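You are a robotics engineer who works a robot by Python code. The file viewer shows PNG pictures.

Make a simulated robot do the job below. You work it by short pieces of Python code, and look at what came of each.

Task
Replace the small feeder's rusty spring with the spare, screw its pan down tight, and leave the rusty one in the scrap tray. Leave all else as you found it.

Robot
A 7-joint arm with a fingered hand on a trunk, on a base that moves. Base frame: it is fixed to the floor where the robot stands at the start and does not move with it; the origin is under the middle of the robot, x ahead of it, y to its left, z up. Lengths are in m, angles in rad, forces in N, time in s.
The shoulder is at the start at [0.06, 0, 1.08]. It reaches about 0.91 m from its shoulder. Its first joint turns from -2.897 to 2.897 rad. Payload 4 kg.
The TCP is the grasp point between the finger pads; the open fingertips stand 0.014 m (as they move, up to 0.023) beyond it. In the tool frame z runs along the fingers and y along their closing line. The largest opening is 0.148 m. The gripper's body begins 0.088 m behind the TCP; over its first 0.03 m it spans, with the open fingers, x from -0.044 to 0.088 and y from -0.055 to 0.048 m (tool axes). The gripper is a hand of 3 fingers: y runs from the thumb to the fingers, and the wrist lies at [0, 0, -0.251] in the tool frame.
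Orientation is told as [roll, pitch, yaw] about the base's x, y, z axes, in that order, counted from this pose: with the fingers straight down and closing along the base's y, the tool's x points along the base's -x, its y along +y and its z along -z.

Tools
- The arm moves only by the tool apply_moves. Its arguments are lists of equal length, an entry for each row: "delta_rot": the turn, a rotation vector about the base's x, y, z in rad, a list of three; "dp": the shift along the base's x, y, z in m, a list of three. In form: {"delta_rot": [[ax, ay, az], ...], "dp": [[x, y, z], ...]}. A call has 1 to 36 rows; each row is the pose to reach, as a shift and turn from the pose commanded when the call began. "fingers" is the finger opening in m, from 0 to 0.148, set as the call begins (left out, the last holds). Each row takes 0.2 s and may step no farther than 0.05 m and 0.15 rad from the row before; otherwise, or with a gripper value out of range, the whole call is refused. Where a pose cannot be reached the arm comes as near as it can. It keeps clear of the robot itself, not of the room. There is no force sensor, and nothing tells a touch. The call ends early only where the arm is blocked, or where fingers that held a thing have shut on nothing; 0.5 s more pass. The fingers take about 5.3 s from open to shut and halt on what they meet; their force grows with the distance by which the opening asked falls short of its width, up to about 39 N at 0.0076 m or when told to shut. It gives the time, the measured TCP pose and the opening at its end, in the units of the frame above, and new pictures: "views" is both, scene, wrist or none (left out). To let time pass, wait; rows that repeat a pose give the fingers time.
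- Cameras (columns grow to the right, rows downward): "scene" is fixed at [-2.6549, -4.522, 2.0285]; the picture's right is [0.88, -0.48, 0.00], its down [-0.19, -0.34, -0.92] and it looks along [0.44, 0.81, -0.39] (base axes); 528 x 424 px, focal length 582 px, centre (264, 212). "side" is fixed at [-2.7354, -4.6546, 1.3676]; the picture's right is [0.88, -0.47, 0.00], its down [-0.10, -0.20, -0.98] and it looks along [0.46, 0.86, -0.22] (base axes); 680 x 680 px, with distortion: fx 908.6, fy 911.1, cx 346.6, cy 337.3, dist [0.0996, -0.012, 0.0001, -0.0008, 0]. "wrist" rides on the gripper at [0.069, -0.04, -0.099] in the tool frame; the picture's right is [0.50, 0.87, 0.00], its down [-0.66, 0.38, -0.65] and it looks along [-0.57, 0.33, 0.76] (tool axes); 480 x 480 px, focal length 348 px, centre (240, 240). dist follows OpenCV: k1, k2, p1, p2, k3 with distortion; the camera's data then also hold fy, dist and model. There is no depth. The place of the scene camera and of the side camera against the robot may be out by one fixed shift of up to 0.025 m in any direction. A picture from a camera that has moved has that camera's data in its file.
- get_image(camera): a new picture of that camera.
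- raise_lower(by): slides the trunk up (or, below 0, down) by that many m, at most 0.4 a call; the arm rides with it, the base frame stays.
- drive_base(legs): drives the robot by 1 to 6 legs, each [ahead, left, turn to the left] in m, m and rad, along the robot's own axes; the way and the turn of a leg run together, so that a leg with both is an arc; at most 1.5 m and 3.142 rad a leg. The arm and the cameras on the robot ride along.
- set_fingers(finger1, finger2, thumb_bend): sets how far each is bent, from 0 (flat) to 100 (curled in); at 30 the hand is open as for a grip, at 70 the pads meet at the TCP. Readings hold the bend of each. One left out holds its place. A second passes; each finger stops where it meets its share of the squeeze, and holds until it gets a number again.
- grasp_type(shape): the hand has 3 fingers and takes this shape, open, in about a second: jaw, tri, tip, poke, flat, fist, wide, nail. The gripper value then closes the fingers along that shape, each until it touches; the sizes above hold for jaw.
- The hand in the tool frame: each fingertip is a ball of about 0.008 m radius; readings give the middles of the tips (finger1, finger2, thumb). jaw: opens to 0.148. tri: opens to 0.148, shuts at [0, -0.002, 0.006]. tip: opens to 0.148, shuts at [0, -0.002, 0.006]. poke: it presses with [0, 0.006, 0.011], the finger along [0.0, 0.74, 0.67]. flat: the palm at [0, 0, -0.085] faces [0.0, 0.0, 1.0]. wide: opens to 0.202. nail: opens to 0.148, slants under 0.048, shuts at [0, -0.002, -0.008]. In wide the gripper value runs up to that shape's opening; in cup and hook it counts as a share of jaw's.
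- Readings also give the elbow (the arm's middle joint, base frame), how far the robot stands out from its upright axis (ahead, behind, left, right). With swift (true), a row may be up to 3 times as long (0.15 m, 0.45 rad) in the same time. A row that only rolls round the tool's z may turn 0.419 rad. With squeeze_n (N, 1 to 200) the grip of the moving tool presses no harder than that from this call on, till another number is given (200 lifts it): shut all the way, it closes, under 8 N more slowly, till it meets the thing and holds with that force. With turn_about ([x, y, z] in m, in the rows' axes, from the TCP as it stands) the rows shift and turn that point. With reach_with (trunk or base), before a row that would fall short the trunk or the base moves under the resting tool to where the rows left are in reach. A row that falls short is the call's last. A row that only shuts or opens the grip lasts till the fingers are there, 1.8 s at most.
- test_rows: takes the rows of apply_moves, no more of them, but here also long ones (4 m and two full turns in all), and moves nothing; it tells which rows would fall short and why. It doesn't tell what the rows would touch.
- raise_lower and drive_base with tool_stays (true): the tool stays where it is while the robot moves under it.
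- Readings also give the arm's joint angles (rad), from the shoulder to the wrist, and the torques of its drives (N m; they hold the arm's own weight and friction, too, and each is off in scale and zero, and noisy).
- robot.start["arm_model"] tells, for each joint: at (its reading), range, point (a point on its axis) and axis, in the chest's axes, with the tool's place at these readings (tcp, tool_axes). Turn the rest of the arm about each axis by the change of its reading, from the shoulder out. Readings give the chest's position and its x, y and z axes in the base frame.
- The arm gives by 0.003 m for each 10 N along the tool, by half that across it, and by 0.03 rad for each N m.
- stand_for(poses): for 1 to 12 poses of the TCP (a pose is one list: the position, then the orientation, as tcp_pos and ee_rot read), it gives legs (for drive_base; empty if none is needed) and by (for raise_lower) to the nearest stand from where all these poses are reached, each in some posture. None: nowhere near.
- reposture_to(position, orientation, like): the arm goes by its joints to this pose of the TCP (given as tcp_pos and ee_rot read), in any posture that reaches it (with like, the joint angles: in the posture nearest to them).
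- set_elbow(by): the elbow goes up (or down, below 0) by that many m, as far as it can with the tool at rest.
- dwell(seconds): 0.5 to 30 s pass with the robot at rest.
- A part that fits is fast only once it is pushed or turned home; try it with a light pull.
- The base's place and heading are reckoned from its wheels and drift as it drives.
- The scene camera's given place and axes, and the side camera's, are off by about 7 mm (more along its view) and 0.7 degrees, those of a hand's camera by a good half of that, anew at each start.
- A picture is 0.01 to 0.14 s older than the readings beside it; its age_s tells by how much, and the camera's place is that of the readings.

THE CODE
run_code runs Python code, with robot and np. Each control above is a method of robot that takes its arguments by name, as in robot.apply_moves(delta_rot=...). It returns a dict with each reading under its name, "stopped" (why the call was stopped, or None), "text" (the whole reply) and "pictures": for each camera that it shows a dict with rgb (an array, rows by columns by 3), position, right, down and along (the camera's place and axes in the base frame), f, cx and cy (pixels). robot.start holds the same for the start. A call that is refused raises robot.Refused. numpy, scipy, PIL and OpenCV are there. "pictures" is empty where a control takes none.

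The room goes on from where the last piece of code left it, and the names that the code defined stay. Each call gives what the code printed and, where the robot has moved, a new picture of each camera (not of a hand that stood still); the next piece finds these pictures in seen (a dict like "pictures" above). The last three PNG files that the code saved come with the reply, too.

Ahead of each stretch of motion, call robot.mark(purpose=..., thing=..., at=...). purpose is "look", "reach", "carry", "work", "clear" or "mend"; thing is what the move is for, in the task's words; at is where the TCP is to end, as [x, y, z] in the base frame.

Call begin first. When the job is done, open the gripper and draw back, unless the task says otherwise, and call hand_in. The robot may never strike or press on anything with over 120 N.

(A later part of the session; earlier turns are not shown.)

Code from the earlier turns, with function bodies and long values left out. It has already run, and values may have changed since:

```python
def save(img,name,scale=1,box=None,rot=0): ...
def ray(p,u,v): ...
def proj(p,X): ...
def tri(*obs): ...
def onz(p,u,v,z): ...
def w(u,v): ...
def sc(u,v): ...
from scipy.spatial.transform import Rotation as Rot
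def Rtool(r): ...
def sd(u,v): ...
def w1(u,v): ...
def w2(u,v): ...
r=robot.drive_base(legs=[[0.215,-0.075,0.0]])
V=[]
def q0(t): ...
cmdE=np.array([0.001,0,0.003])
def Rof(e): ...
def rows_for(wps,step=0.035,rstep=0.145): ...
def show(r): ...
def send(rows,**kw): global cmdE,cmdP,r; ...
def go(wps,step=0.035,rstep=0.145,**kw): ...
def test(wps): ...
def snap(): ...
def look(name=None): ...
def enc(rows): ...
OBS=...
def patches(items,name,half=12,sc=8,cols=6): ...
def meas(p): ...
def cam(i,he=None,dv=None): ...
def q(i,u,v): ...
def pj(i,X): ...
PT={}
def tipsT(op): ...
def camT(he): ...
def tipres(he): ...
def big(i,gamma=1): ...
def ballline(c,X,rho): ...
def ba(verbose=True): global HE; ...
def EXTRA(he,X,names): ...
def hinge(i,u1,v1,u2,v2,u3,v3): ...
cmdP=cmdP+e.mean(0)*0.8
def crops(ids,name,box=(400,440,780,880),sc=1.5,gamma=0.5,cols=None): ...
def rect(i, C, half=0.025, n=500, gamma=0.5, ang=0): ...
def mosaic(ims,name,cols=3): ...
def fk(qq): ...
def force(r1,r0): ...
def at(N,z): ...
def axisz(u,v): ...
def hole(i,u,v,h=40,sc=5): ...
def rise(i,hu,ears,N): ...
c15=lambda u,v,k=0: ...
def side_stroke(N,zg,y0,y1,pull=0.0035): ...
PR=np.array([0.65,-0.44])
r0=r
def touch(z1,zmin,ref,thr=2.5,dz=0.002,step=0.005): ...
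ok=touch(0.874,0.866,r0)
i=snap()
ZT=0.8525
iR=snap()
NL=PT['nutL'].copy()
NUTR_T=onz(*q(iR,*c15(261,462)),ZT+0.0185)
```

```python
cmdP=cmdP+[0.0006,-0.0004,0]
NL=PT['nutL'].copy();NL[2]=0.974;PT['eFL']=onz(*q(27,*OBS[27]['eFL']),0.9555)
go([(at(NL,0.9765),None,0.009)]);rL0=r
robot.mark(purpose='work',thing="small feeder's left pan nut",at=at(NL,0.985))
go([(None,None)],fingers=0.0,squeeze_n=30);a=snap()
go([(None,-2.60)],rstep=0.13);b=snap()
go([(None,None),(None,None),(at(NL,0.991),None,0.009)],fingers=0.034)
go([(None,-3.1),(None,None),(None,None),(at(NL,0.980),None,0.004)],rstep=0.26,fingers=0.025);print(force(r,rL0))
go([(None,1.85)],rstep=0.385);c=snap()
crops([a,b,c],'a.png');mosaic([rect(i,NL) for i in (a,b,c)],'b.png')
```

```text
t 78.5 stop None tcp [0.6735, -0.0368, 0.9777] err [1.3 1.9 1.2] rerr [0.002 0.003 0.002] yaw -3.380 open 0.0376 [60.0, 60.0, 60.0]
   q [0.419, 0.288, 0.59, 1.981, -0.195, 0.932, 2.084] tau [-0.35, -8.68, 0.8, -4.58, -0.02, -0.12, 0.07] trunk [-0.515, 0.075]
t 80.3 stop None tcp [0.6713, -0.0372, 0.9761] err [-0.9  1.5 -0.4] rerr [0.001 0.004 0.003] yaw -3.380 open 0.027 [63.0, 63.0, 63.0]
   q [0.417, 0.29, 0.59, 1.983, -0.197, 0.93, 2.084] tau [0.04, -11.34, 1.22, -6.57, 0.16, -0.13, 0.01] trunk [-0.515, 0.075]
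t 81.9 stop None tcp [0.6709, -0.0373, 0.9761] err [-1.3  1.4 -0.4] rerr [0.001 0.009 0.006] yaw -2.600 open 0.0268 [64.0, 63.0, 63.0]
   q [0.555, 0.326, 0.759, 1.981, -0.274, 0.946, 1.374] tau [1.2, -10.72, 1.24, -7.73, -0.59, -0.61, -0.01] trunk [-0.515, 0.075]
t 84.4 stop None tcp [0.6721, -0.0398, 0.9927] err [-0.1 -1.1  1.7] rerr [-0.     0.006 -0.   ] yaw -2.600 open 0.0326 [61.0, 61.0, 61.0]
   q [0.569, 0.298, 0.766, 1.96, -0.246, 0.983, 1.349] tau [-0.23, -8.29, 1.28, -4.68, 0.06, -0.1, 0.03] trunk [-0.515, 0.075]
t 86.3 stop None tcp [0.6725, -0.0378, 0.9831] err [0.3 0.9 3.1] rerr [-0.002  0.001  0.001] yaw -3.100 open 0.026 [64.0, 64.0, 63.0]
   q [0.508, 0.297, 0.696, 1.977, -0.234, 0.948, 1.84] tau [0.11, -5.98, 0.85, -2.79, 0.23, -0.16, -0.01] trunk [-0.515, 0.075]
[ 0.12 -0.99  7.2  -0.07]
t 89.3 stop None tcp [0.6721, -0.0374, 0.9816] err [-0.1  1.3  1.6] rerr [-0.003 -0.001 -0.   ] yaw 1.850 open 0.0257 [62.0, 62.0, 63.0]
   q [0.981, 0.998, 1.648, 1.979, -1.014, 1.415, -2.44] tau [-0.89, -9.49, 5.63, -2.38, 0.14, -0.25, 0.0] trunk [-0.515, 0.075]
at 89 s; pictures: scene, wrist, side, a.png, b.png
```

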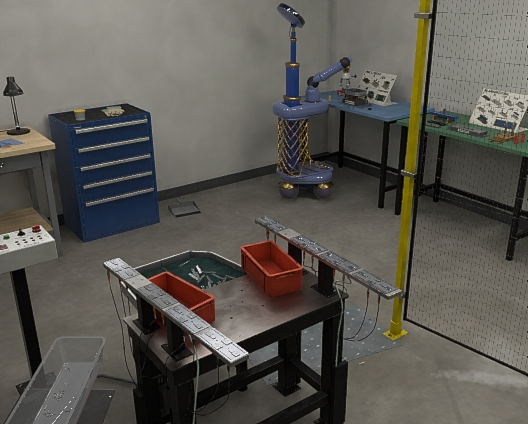

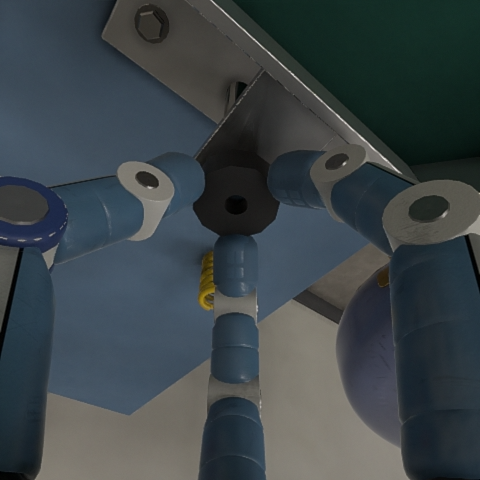

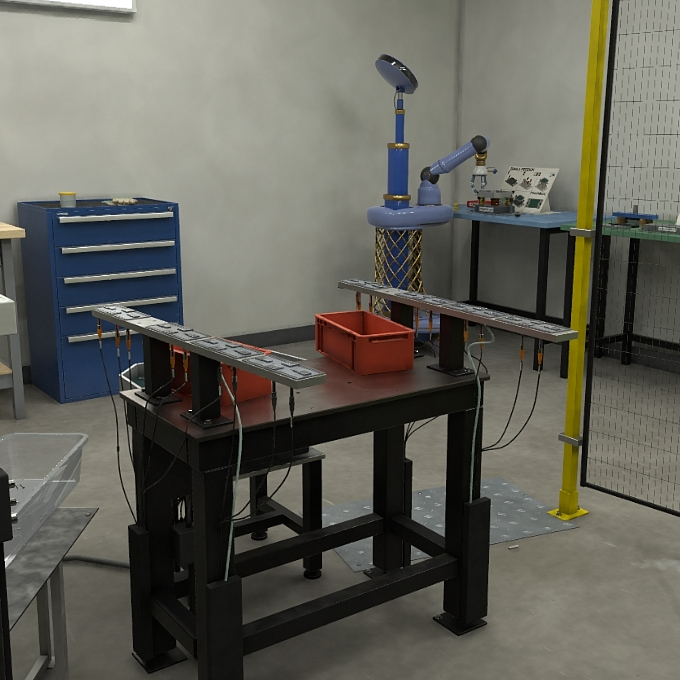

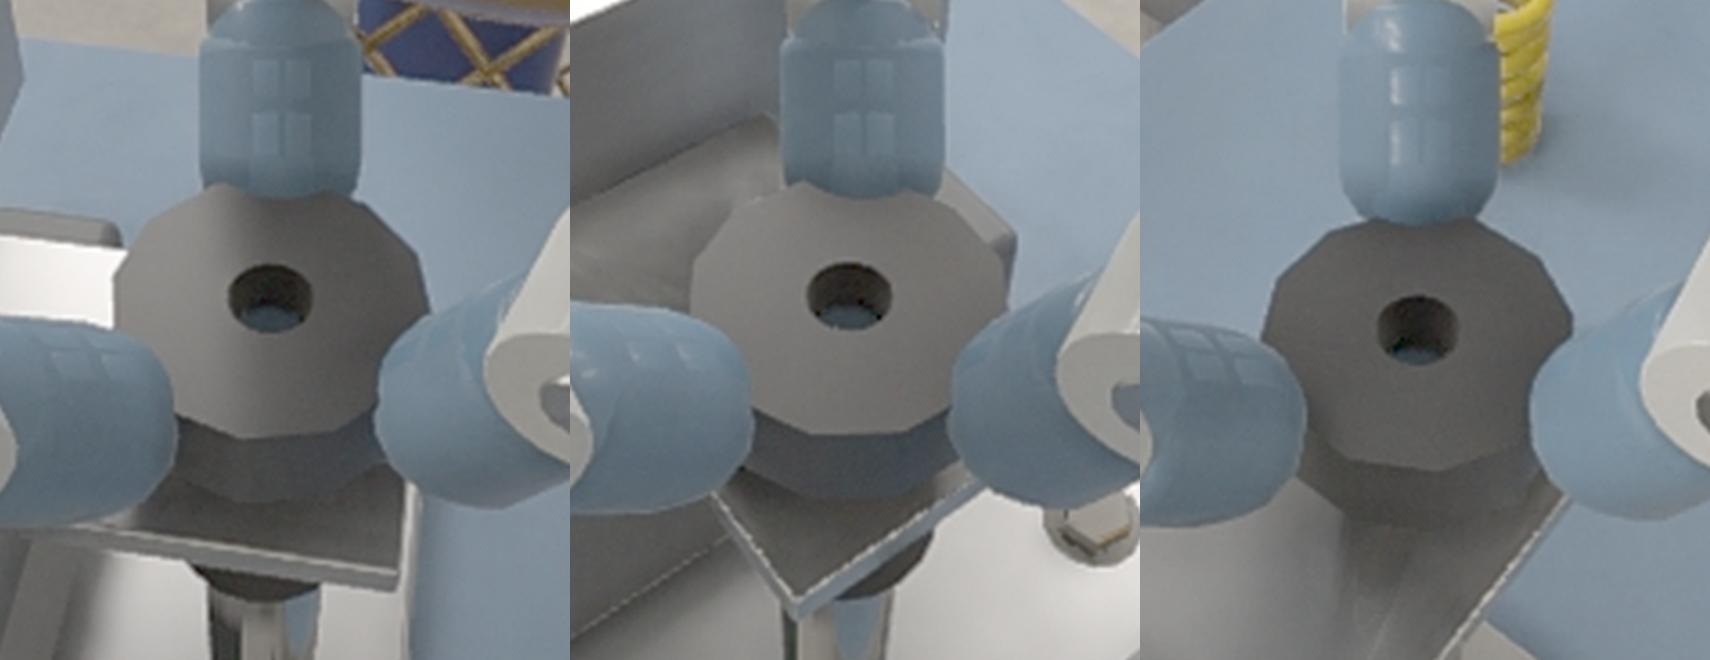

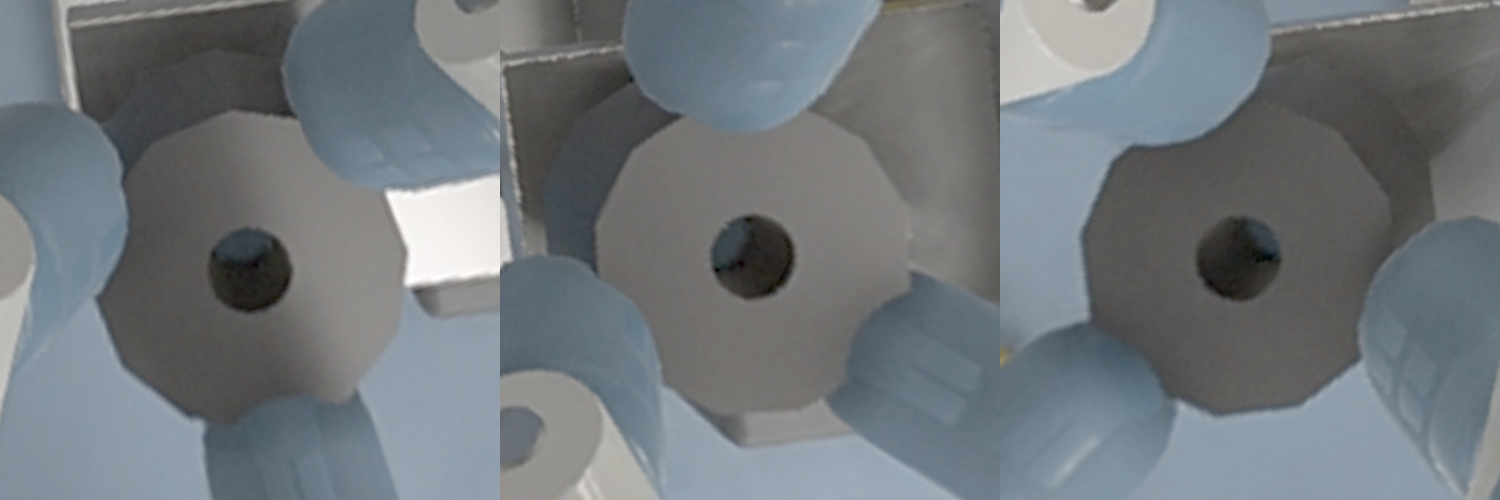

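```python
ids=[]
for z in (0.9815,0.9828,0.984):
    go([(at(NL,z+0.009),None),(None,None),(None,-4.43),(None,None),(at(NL,z),None,0.005)],rstep=0.412)
    go([(None,1.85)],rstep=0.395);ids.append(snap())
crops(ids,'a.png')
```

```text
t 94.2 stop None tcp [0.6726, -0.0397, 0.9846] err [ 0.4 -1.   3.1] rerr [-0.    -0.002 -0.001] yaw -4.430 open 0.0244 [64.0, 64.0, 64.0]
   q [0.112, 0.237, 0.23, 1.976, -0.066, 0.934, 3.018] tau [-0.56, -6.83, 0.1, -2.87, 0.1, -0.29, 0.05] trunk [-0.515, 0.075]
t 98.1 stop None tcp [0.673, -0.0385, 0.9824] err [0.8 0.2 0.9] rerr [ 0.    -0.004  0.004] yaw 1.850 open 0.0267 [63.0, 63.0, 63.0]
   q [0.963, 0.656, 1.401, 1.981, -0.724, 1.147, -2.677] tau [-0.11, -7.51, 3.85, -2.96, 0.0, -0.24, -0.02] trunk [-0.515, 0.075]
t 102.5 stop None tcp [0.672, -0.0388, 0.9838] err [-0.2 -0.1  1. ] rerr [ 0.005 -0.001  0.001] yaw -4.430 open 0.0244 [63.0, 63.0, 64.0]
   q [0.086, 0.236, 0.199, 1.974, -0.054, 0.937, 3.005] tau [-0.41, -6.51, -0.09, -2.9, 0.03, -0.32, 0.04] trunk [-0.515, 0.075]
t 106.2 stop None tcp [0.6725, -0.0383, 0.9839] err [0.3 0.4 1.1] rerr [-0.001 -0.    -0.003] yaw 1.850 open 0.0244 [62.0, 62.0, 64.0]
   q [0.955, 0.653, 1.389, 1.972, -0.717, 1.15, -2.679] tau [-0.49, -7.27, 3.56, -2.83, 0.21, -0.53, -0.04] trunk [-0.515, 0.075]
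t 107.0 stop stopped in row 3: the held thing left the tool; the commanded pose is now the measured one tcp [0.6724, -0.0379, 0.9918] err [0.2 0.8 7.8] rerr [-0.003  0.    -0.081] yaw -4.430 open 0.0236 [66.0, 65.0, 63.0]
   q [0.963, 0.627, 1.393, 1.963, -0.684, 1.155, -2.628] tau [-0.31, -8.74, 3.9, -4.35, 0.05, 0.08, -0.01] trunk [-0.515, 0.075]
t: 107.0
tcp_pos: [0.6724, -0.0379, 0.9918]
ee_rot: [0.001, 0.003, 1.772]
opening: 0.0236
shape: jaw
bend: [66.0, 65.0, 63.0]
fingertips: [[0.0144, 0.0086, 0.0049], [-0.0145, 0.0088, 0.005], [0.0, -0.0194, 0.0046]]
joint angles: [0.963, 0.627, 1.393, 1.963, -0.684, 1.155, -2.628]
joint torques: [-0.31, -8.74, 3.9, -4.35, 0.05, 0.08, -0.01]
elbow: [0.4284, -0.2229, 1.3494]
joints allow a turn about the tool's z of: [6.283, -0.698]
trunk travel left (down, up): [-0.515, 0.075]
robot x, y, heading: [0.2199, -0.0754, 0.008]
stands out: [0.528, 0.353, 0.328, 0.315]
chest position: [0.2196, -0.078, 1.0795]
chest axes: [[1.0, 0.0058, 0.0], [-0.0058, 1.0, -0.0002], [0.0, 0.0002, 1.0]]
stopped in row 3: the held thing left the tool; the commanded pose is now the measured one
Traceback (most recent call last):
  File "code35", line 4, in <module>
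    go([(at(NL,z+0.009),None),(None,None),(None,-4.43),(None,None),(at(NL,z),None,0.005)],rstep=0.412)
    ~~^^^^^^^^^^^^^^^^^^^^^^^^^^^^^^^^^^^^^^^^^^^^^^^^^^^^^^^^^^^^^^^^^^^^^^^^^^^^^^^^^^^^^^^^^^^^^^^^
  File "code7", line 31, in go
    def go(wps,step=0.035,rstep=0.145,**kw): return send(rows_for(wps,step,rstep),**kw)
                                                    ~~~~^^^^^^^^^^^^^^^^^^^^^^^^^^^^^^^
  File "code7", line 29, in send
    if r['stopped']: print(r['text']); raise RuntimeError('stopped')
                                       ^^^^^^^^^^^^^^^^^^^^^^^^^^^^^
RuntimeError: stopped
at 107 s; pictures: scene, wrist, side
```

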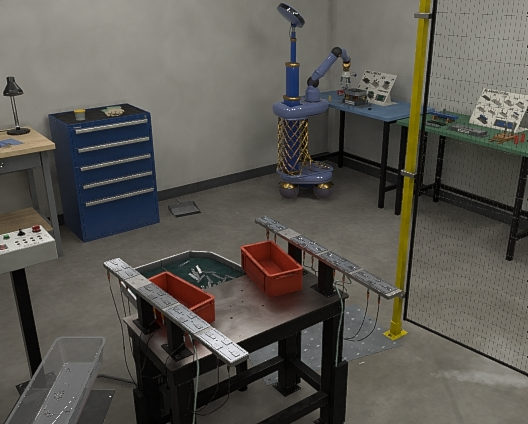

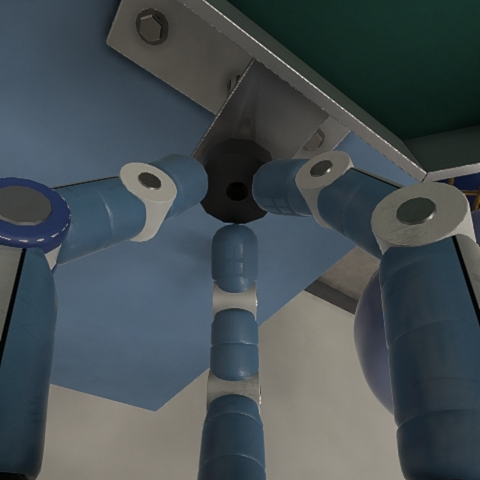

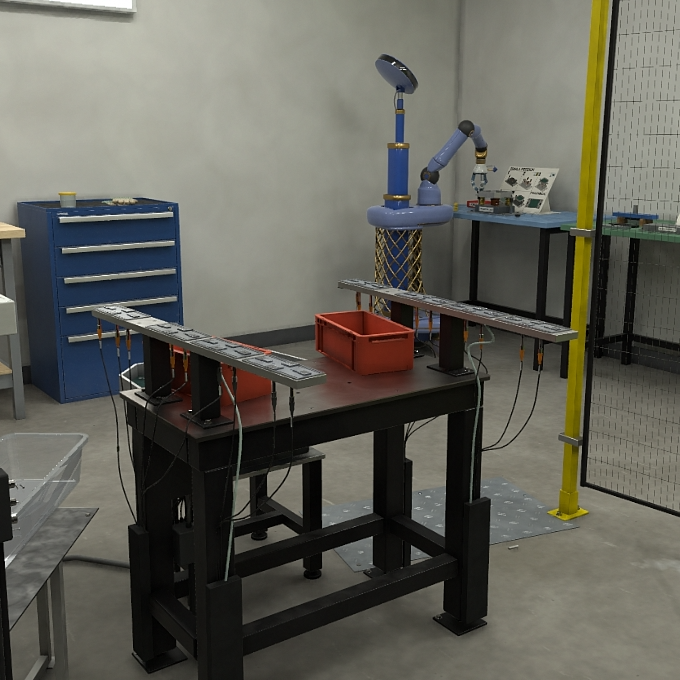

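```python
def resync(yawhint):
    global cmdP,cmdE
    cmdP=np.array(r['tcp_pos']);e=r['ee_rot'];y=e[2]+2*np.pi*np.round((yawhint-e[2])/(2*np.pi))
    t=Rot.from_rotvec([0,0,e[2]]).apply([e[0],e[1],0]);cmdE=np.array([t[0],t[1],y])
resync(1.8);print(cmdP,cmdE)
d=snap();crops(ids+[d],'a.png');print([V[i]['r']['fingertips'] for i in ids])
```

```text
[ 0.6724 -0.0379  0.9918] [-3.13932907e-03  3.80280136e-04  1.77200000e+00]
[[[0.0184, 0.0106, 0.0052], [-0.0169, 0.0115, 0.0058], [0.0, -0.0217, 0.0056]], [[0.0191, 0.0111, 0.0071], [-0.0191, 0.0114, 0.006], [0.0, -0.0202, 0.0062]]]
at 107 s; pictures: a.png
```

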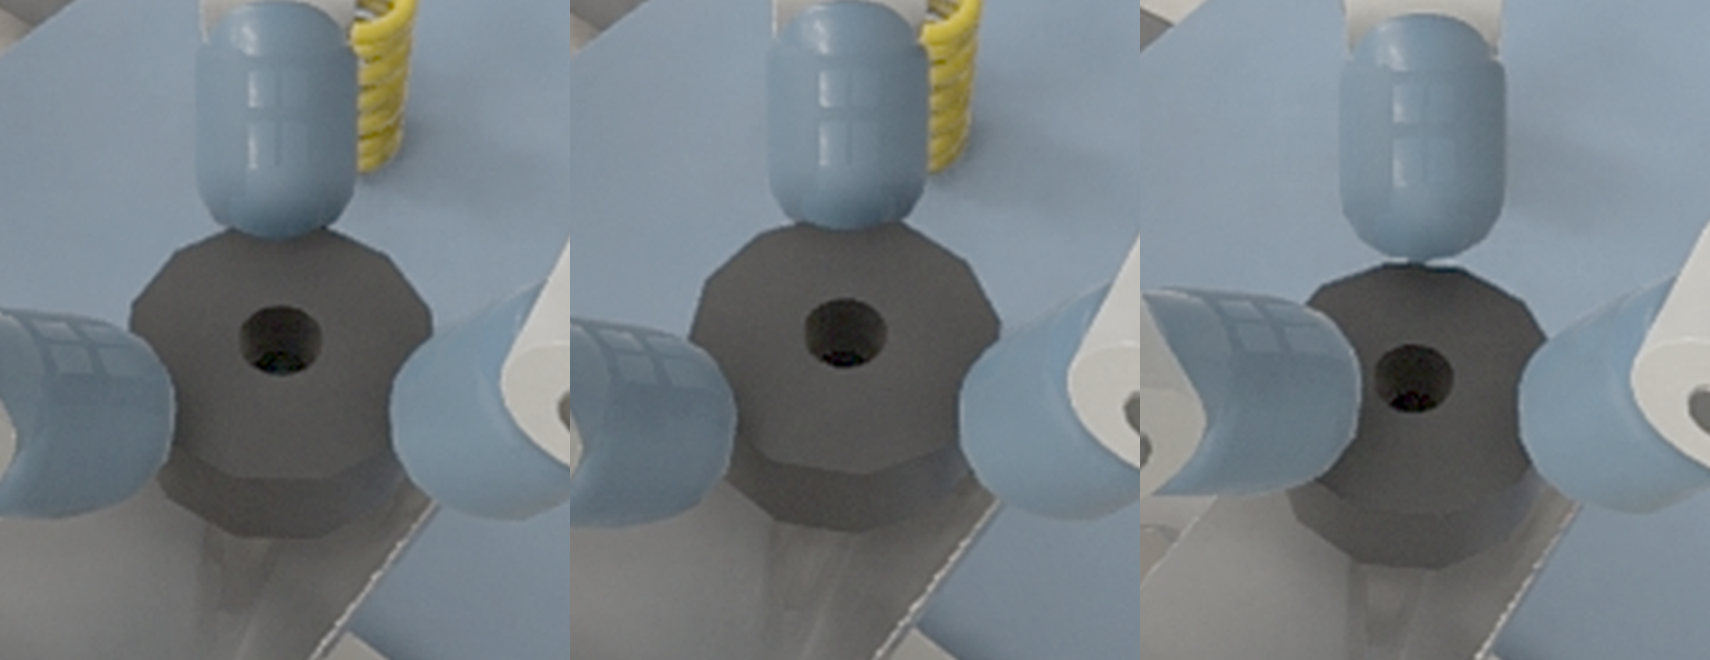

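```python
print(axisz(*c15(1414,378,2)),cam(d)['tp'])
go([(at(NL,0.990),[0,0,1.7])],fingers=0.036);rLend=r
go([(None,-3.4),(at(NL,0.981),None,0.005)],rstep=0.412);a=snap()
go([(None,None)],fingers=0.0,squeeze_n=15)
go([(at(NL,0.9845),None),(None,1.95)],rstep=0.39);b=snap();print(force(r,rLend))
crops([a,b],'a.png')
```

```text
[ 0.4  0.7 15.4] [ 0.6716836  -0.03759075  0.99252486]
t 107.7 stop None tcp [0.6719, -0.0401, 0.9914] err [-0.3 -1.4  1.4] rerr [-0.002  0.002 -0.   ] yaw 1.700 open 0.0361 [60.0, 60.0, 60.0]
   q [0.96, 0.613, 1.375, 1.967, -0.67, 1.141, -2.567] tau [0.23, -8.65, 4.24, -4.4, 0.02, -0.01, -0.02] trunk [-0.515, 0.075]
t 111.0 stop None tcp [0.6726, -0.0377, 0.9819] err [0.4 1.  0.9] rerr [ 0.004  0.004 -0.004] yaw -3.400 open 0.0366 [60.0, 60.0, 60.0]
   q [0.229, 0.253, 0.363, 1.977, -0.105, 0.934, 2.025] tau [-0.08, -10.03, 0.73, -4.6, 0.01, -0.09, -0.02] trunk [-0.515, 0.075]
t 112.4 stop None tcp [0.6726, -0.0377, 0.9814] err [0.4 1.  0.4] rerr [ 0.004  0.004 -0.004] yaw -3.400 open 0.0282 [63.0, 63.0, 63.0]
   q [0.229, 0.253, 0.363, 1.977, -0.106, 0.932, 2.025] tau [0.0, -10.31, 0.48, -5.13, 0.03, 0.09, 0.0] trunk [-0.515, 0.075]
t 115.8 stop None tcp [0.6715, -0.0394, 0.9887] err [-0.7 -0.7  4.2] rerr [-0.002 -0.002  0.001] yaw 1.950 open 0.0254 [66.0, 65.0, 64.0]
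   q [0.974, 0.674, 1.428, 1.974, -0.738, 1.173, -2.761] tau [-0.13, -7.49, 3.66, -3.91, -0.32, -0.73, -0.03] trunk [-0.515, 0.075]
[-3.   -1.04  5.87 -0.02]
at 116 s; pictures: scene, wrist, side, a.png
```

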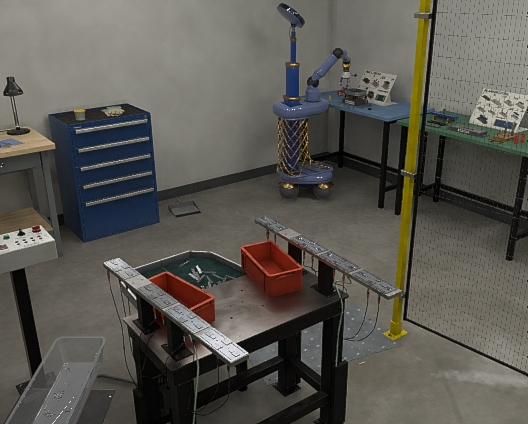

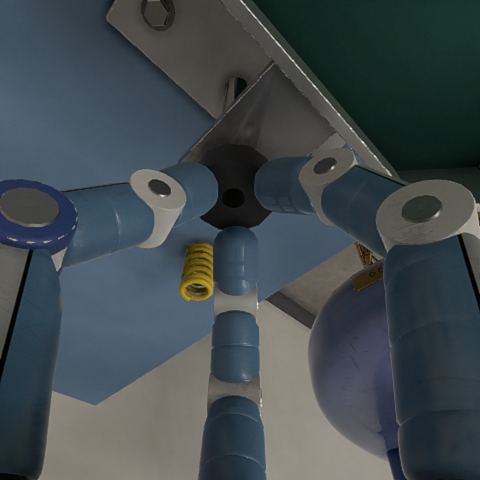

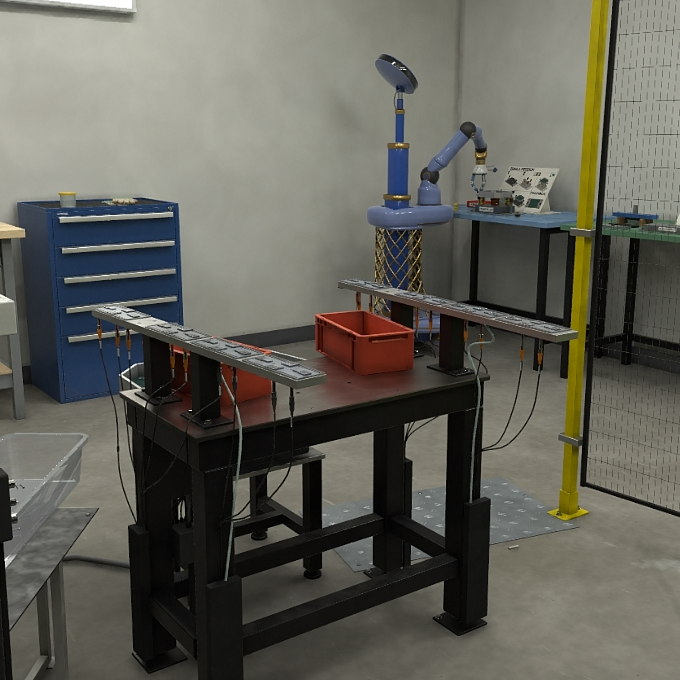

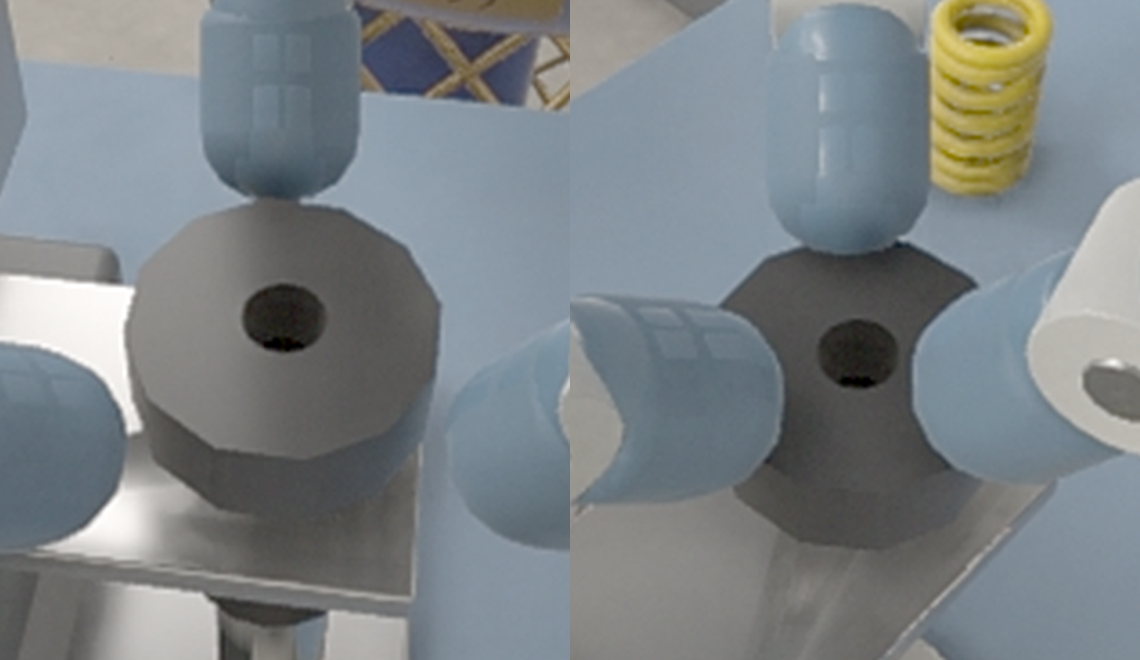

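```python
print(rise(a,c15(284,317),{'eBL':c15(416,595)},NL),rise(28,OBS[28]['nutL'],{'eBL':OBS[28]['eBL']},NL))
go([(at(NL,0.989),None),(None,None)],fingers=0.036);rLend=r
go([(None,-3.4),(at(NL,0.980),None,0.005)],rstep=0.412);b=snap()
crops([a,b],'a.png')
```

```text
(array([ 0.13, -0.6 ,  3.3 ]), array([-0. ,  0.7,  0. ])) (array([ 0.01, -0.03,  0.31]), array([-0., -0.,  0.]))
t 117.3 stop None tcp [0.6741, -0.0384, 0.99] err [1.9 0.3 1. ] rerr [-0.003  0.001 -0.002] yaw 1.950 open 0.0367 [60.0, 60.0, 60.0]
   q [0.97, 0.675, 1.426, 1.967, -0.737, 1.178, -2.763] tau [-0.1, -8.68, 4.44, -3.82, 0.0, -0.07, 0.05] trunk [-0.515, 0.075]
t 120.7 stop None tcp [0.6721, -0.039, 0.9804] err [-0.1 -0.3  0.4] rerr [0.002 0.005 0.002] yaw -3.400 open 0.0363 [60.0, 60.0, 60.0]
   q [0.211, 0.253, 0.34, 1.981, -0.099, 0.929, 2.012] tau [0.39, -10.12, 0.47, -4.7, 0.13, -0.11, -0.01] trunk [-0.515, 0.075]
at 121 s; pictures: scene, wrist, side, a.png
```

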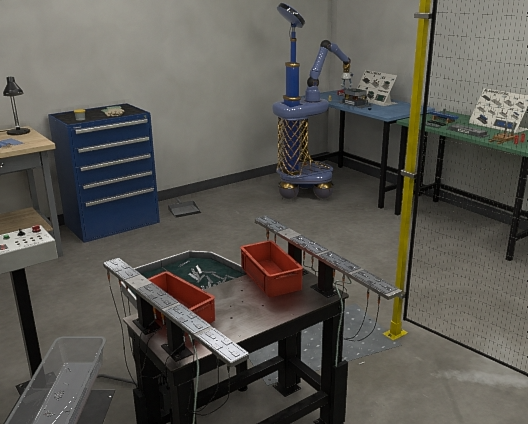

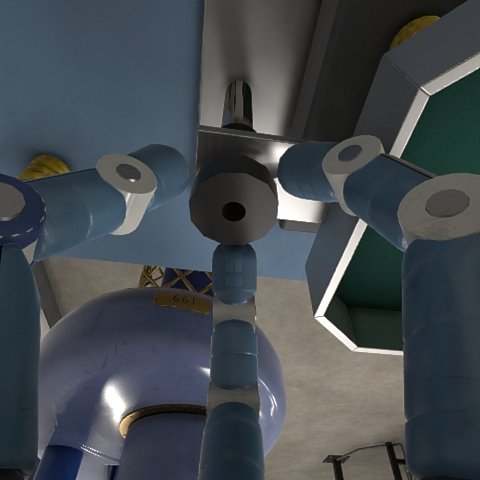

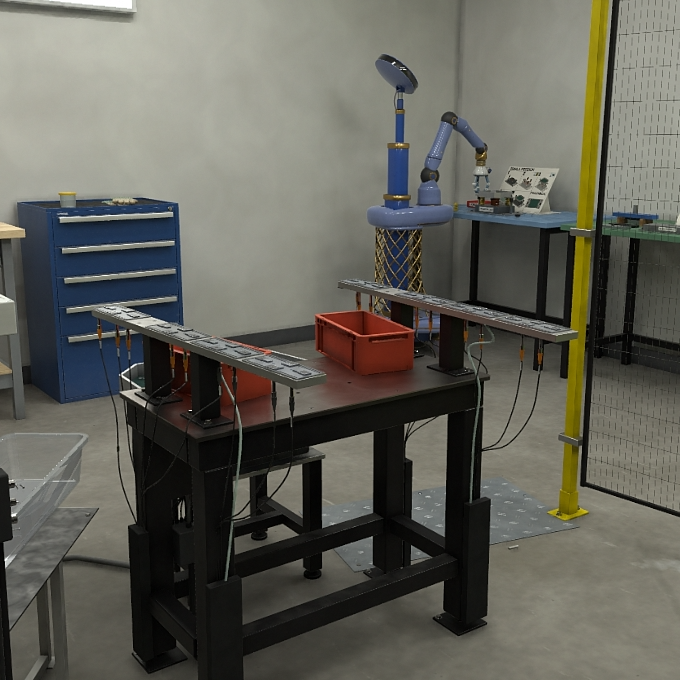

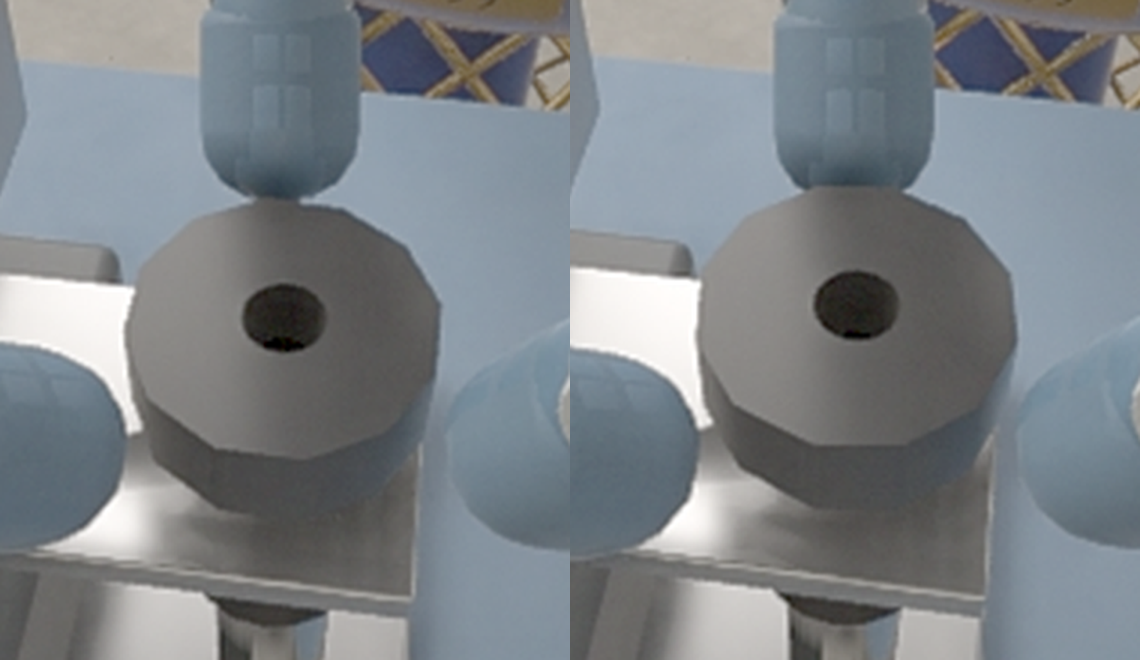

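```python
print(rise(b,c15(857,305,1),{'eBL':c15(987,594,1)},NL))
rLs=r
go([(None,None)],fingers=0.0,squeeze_n=15)
go([(at(NL,0.981),None),(None,-0.2)],rstep=0.36);r1=r;a=snap()
go([(at(NL,0.985),None,0.002)]);c=snap();print(force(r,r1))
crops([a,c],'a.png')
```

```text
(array([ 0.08, -0.35,  4.26]), array([-0.4,  0.8,  0. ]))
t 122.0 stop None tcp [0.672, -0.0391, 0.98] err [-0.2 -0.4  0. ] rerr [0.002 0.005 0.004] yaw -3.400 open 0.0277 [63.0, 63.0, 62.0]
   q [0.211, 0.253, 0.34, 1.983, -0.101, 0.927, 2.011] tau [-0.13, -9.86, 0.52, -4.84, 0.15, -0.02, 0.05] trunk [-0.515, 0.075]
t 124.5 stop None tcp [0.6724, -0.0387, 0.9809] err [ 0.2 -0.  -0.1] rerr [ 0.003 -0.002  0.003] yaw -0.200 open 0.0282 [64.0, 64.0, 62.0]
   q [0.726, 0.372, 0.969, 1.984, -0.368, 0.97, -0.944] tau [-0.16, -8.76, 1.68, -5.01, -0.01, 0.04, 0.04] trunk [-0.515, 0.075]
t 125.2 stop None tcp [0.6719, -0.0387, 0.9857] err [-0.3 -0.   0.7] rerr [ 0.002 -0.002 -0.003] yaw -0.200 open 0.0282 [64.0, 64.0, 62.0]
   q [0.728, 0.363, 0.972, 1.979, -0.36, 0.981, -0.946] tau [-0.09, -8.07, 2.01, -4.87, 0.03, 0.04, 0.04] trunk [-0.515, 0.075]
[ 0.04 -0.31  1.05 -0.  ]
at 125 s; pictures: scene, wrist, side, a.png
```

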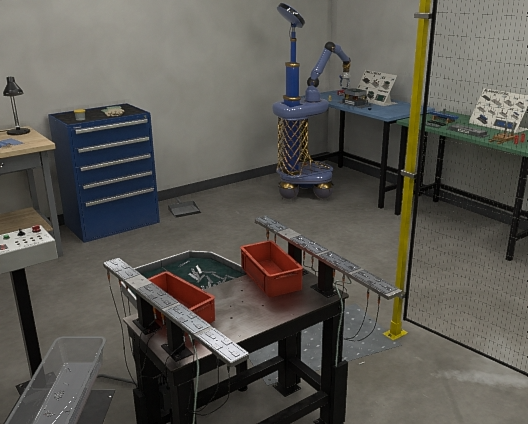

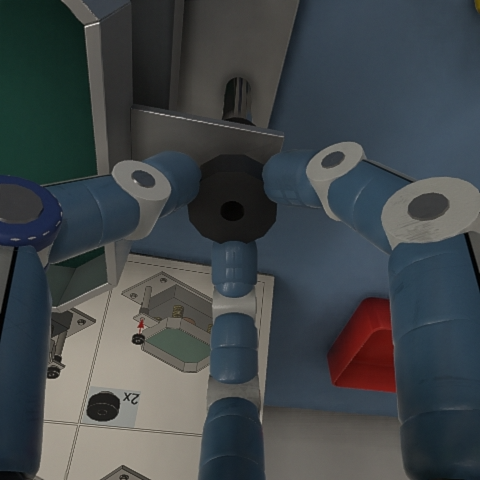

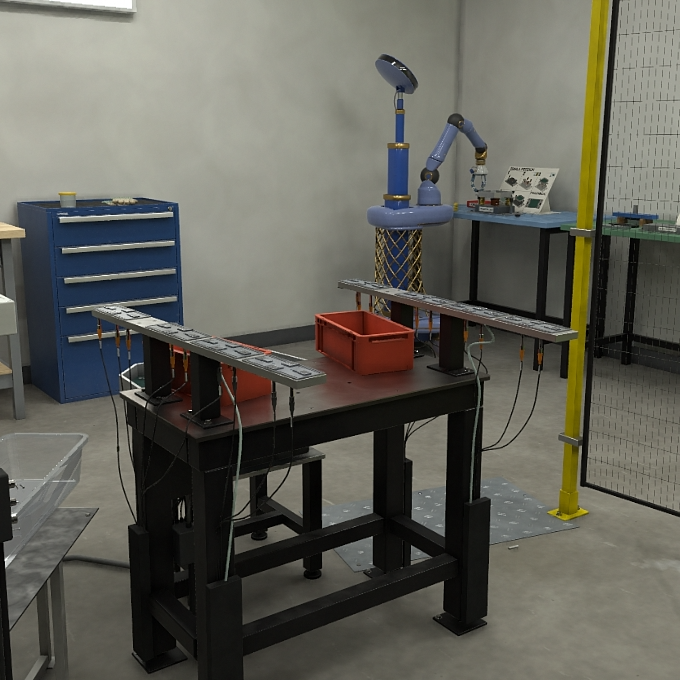

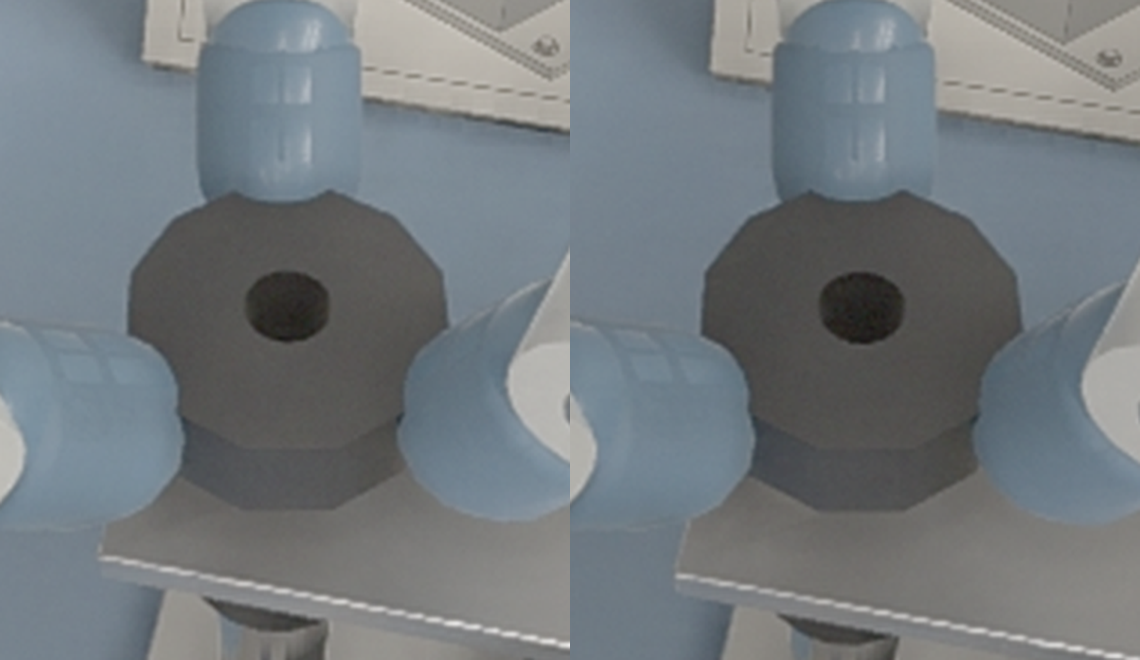

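```python
PL=np.array([0.745,0.075])
robot.mark(purpose='carry',thing="small feeder's left pan nut",at=[*PL,0.874])
go([(at(NL,1.025),None,0.008)]);look('a.png')
go([([0.725,0.045,1.015],-0.4),([*PL,0.97],-0.5),([*PL,0.888],-0.6)]);r0=r;look('b.png')
ok=touch(0.8725,0.868,r0,thr=1.8);print(ok)
```

```text
t 126.5 stop None tcp [0.6727, -0.04, 1.0257] err [ 0.5 -1.3  0.7] rerr [ 0.002 -0.002 -0.003] yaw -0.200 open 0.0282 [64.0, 64.0, 62.0]
   q [0.777, 0.295, 1.011, 1.913, -0.283, 1.082, -1.016] tau [-0.29, -7.41, 1.79, -5.35, 0.13, 0.08, 0.06] trunk [-0.515, 0.075]
view 40
t 128.6 stop None tcp [0.7452, 0.0741, 0.8883] err [ 0.2 -0.9  0.3] rerr [-0.004 -0.002  0.001] yaw -0.600 open 0.0282 [64.0, 63.0, 62.0]
   q [0.18, 0.74, 0.693, 1.688, -0.574, 0.925, -0.223] tau [0.57, -14.64, 2.94, -3.91, 0.0, 0.0, 0.03] trunk [-0.515, 0.075]
view 41
t 129.9 stop None tcp [0.7455, 0.0742, 0.873] err [ 0.5 -0.8  0.5] rerr [-0.003 -0.005  0.001] yaw -0.600 open 0.028 [64.0, 63.0, 62.0]
   q [0.169, 0.764, 0.672, 1.698, -0.593, 0.89, -0.211] tau [0.35, -14.22, 3.04, -3.82, 0.0, -0.07, -0.01] trunk [-0.515, 0.075]
F [-0.11 -0.34  0.84 -0.04]
t 130.3 stop None tcp [0.7446, 0.0756, 0.8701] err [-0.4  0.6 -0.4] rerr [-0.003 -0.005  0.001] yaw -0.600 open 0.028 [64.0, 63.0, 62.0]
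   q [0.168, 0.766, 0.67, 1.702, -0.595, 0.885, -0.209] tau [-0.16, -14.66, 3.02, -3.72, 0.05, -0.05, 0.02] trunk [-0.515, 0.075]
F [ 0.18 -0.49  0.16 -0.02]
t 131.0 stop None tcp [0.7443, 0.0751, 0.8697] err [-0.7  0.1  1.2] rerr [-0.003 -0.005  0.001] yaw -0.600 open 0.028 [64.0, 63.0, 62.0]
   q [0.168, 0.766, 0.67, 1.703, -0.597, 0.883, -0.209] tau [-0.14, -12.92, 2.5, -3.5, 0.01, 0.06, 0.03] trunk [-0.515, 0.075]
F [ 0.18 -0.17  3.22 -0.01]
True
at 131 s; pictures: scene, wrist, side, a.png, b.png
```

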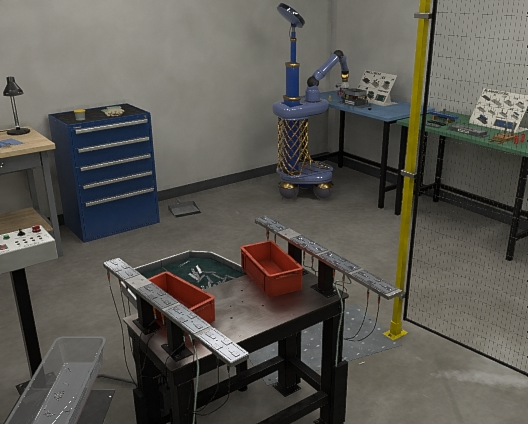

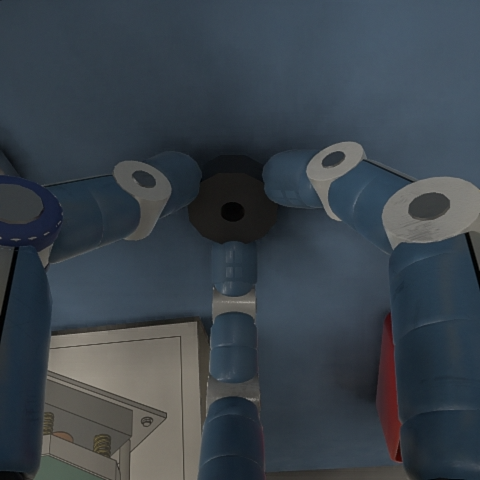

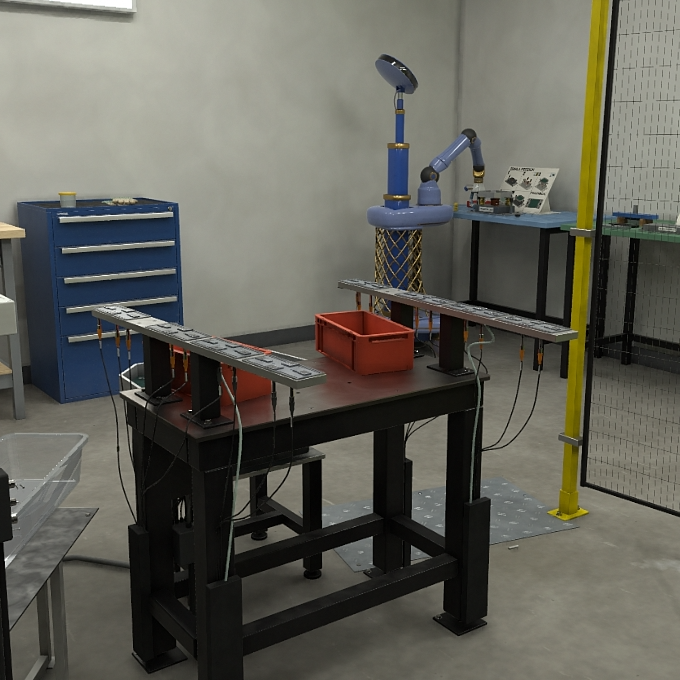

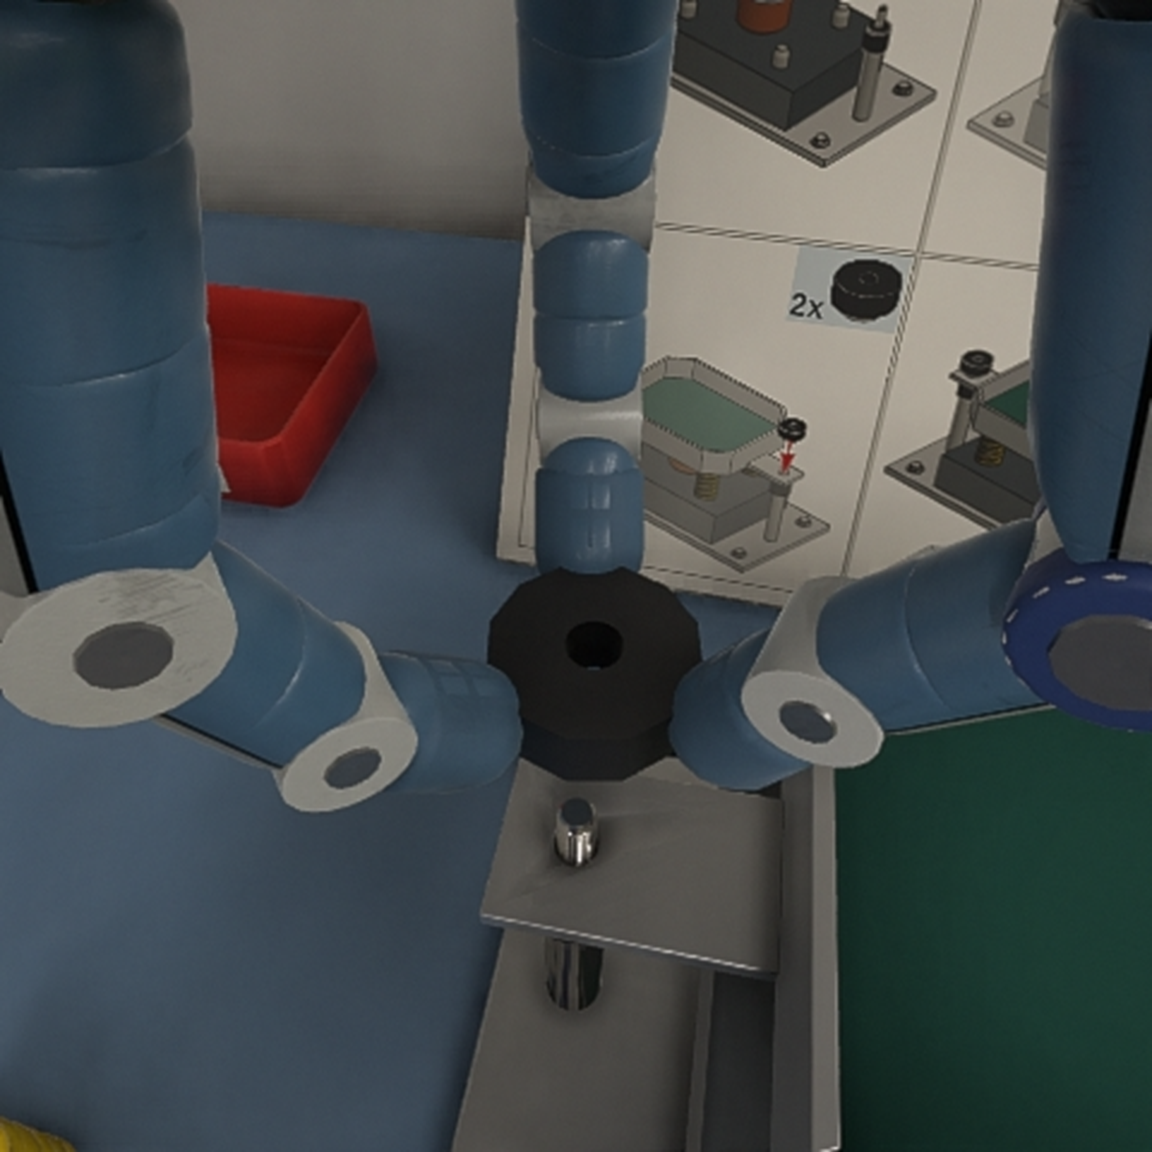

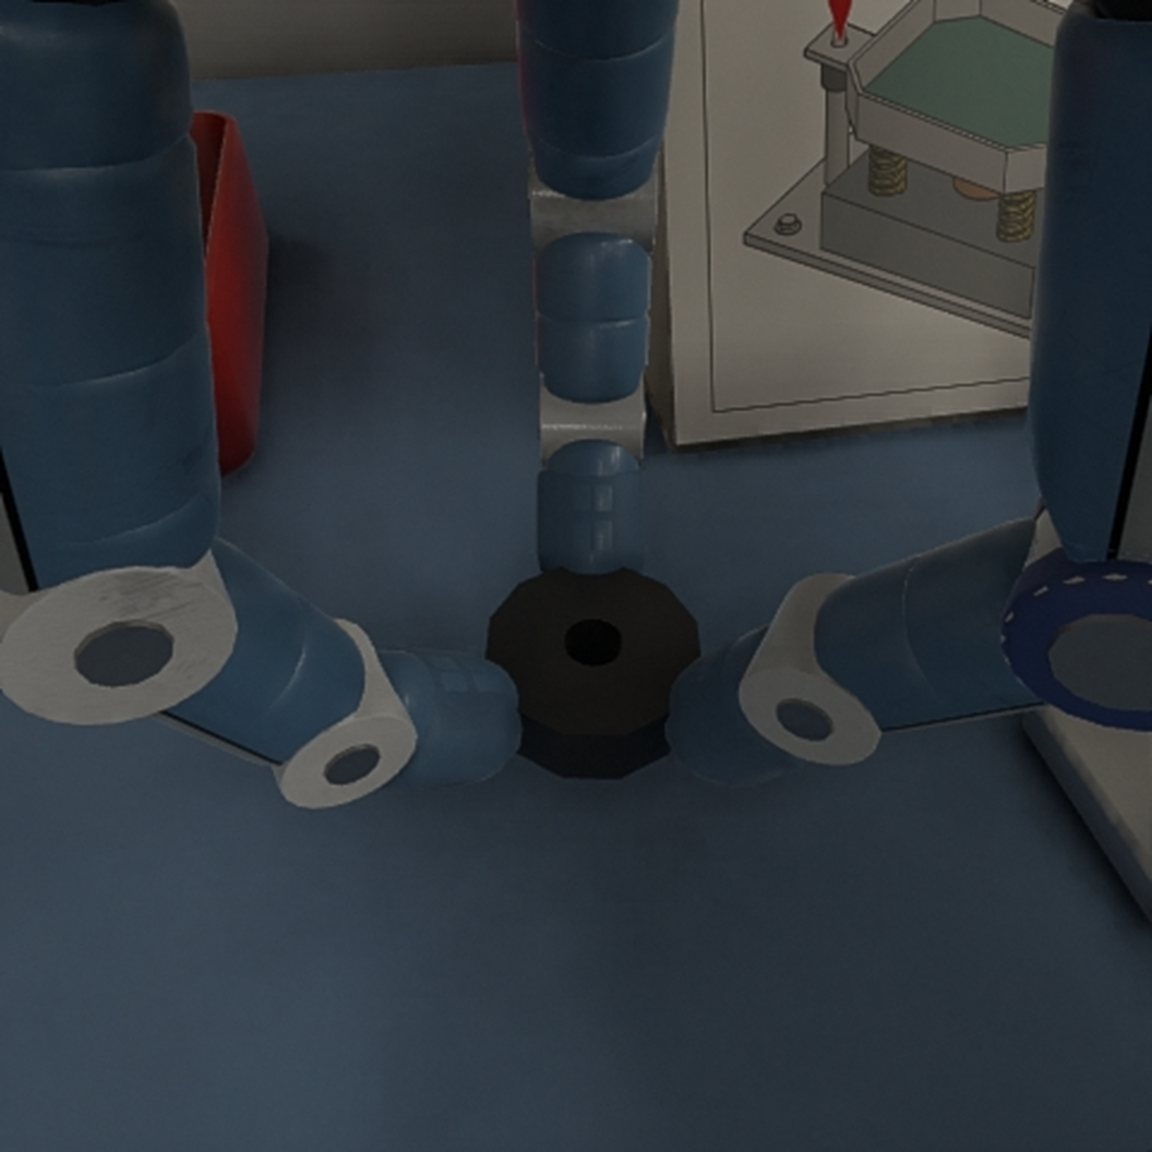

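```python
C=(PT['nutR']+PT['nutL'])/2;dv=PT['nutL']-PT['nutR'];TH=np.arctan2(dv[1],dv[0])-np.pi/2
ex=np.array([np.cos(TH),np.sin(TH),0]);ey=np.array([-np.sin(TH),np.cos(TH),0]);C[2]=0
def loc(X): d=np.array(X)-C;return np.round(np.array([d@ex,d@ey,d[2]])*1e3,1)
print(C,TH,np.linalg.norm(dv))
for k in ['p%d'%j for j in range(1,9)]+['eFR','eBR','eFL','eBL']:print(k,loc(PT[k]))
print('inner',[loc(onz(*q(*a),0.983)) for a in [(27,706,590),(27,741,505),(28,400,478),(28,325,402),(28,186,975),(23,322,486),(23,386,564),(23,910,529),(3,846,1019)]])
for i,uv,k in [(27,(257,351),'p5'),(27,(203,399),'p6'),(28,(345,484),'p2'),(23,(442,288),'p2'),(23,(765,276),'p8'),(6,(910,166),'p1'),(8,(868,408),'p3')]:
    o,d=ray(*q(i,*uv));N=PT[k]+(C-PT[k])*0.004/0.1;t=((N[:2]-o[:2])@d[:2])/(d[:2]@d[:2]);print('floor',loc(o+t*d))
print('studL',onz(*q(40,576.5,812),0.9699))
print('table corner',onz(*q(23,474,70),0.85),onz(*q(0,270,106),0.85))
print('tray',tri(q(40,266,445),q(1,138,303)),tri(q(40,365,301),q(1,231,235)),tri(q(23,908,125),q(0,257,191)))
print('spare top',tri(q(0,233,373),q(36,*c15(995,22,1))))
big(36,0.8).save('a.png')
```

```text
[ 0.68933861 -0.17379434  0.        ] 0.12631681614028745 0.272388108027848
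p1 [-49.7  93.5 982.9]
p2 [-73.6  67.1 982.9]
p3 [-73.7 -67.7 983. ]
p4 [-49.8 -93.9 982.6]
p5 [ 49.7 -93.6 982.9]
p6 [ 73.3 -67.6 983.1]
p7 [ 72.9  66.8 983.4]
p8 [ 49.5  93.7 982.7]
eFR [ -17.5 -151.8  955.4]
eBR [  17.8 -151.7  955.6]
eFL [-17.6 152.  955.5]
eBL [ 17.3 151.9 955.5]
inner [array([-47.8,  90. , 983. ]), array([-69.4,  65.8, 983. ]), array([-47.9,  90.1, 983. ]), array([-69.5,  66.4, 983. ]), array([ 48. ,  90.3, 983. ]), array([-69.8, -67.1, 983. ]), array([-48. , -90.3, 983. ]), array([ 70. , -66.2, 983. ]), array([-48. , -90.5, 983. ])]
floor [ 48.8 -89.8 958.6]
floor [ 69.2 -65.1 958.9]
floor [-71.1  65.2 956.8]
floor [-70.6  64.5 960.2]
floor [ 48.1  89.9 958.7]
floor [-47.6  89.8 958.1]
floor [-71.2 -65.9 956.9]
studL [ 0.67153005 -0.03864922  0.9699    ]
table corner [0.43950572 0.42729611 0.85      ] [1.05244803 0.50386619 0.85      ]
tray (array([0.83217827, 0.1558768 , 0.88503393]), [array([-0.3,  1.4]), array([ 0.2, -0.7])]) (array([0.9444312 , 0.16564988, 0.89021341]), [array([0., 1.]), array([ 0. , -0.6])]) (array([0.80828722, 0.27680742, 0.89150675]), [array([-0., -0.]), array([-0., -0.])])
spare top (array([0.58019078, 0.07910228, 0.89826658]), [array([0., 0.]), array([ 0. , -0.1])])
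at 131 s; pictures: a.png
```

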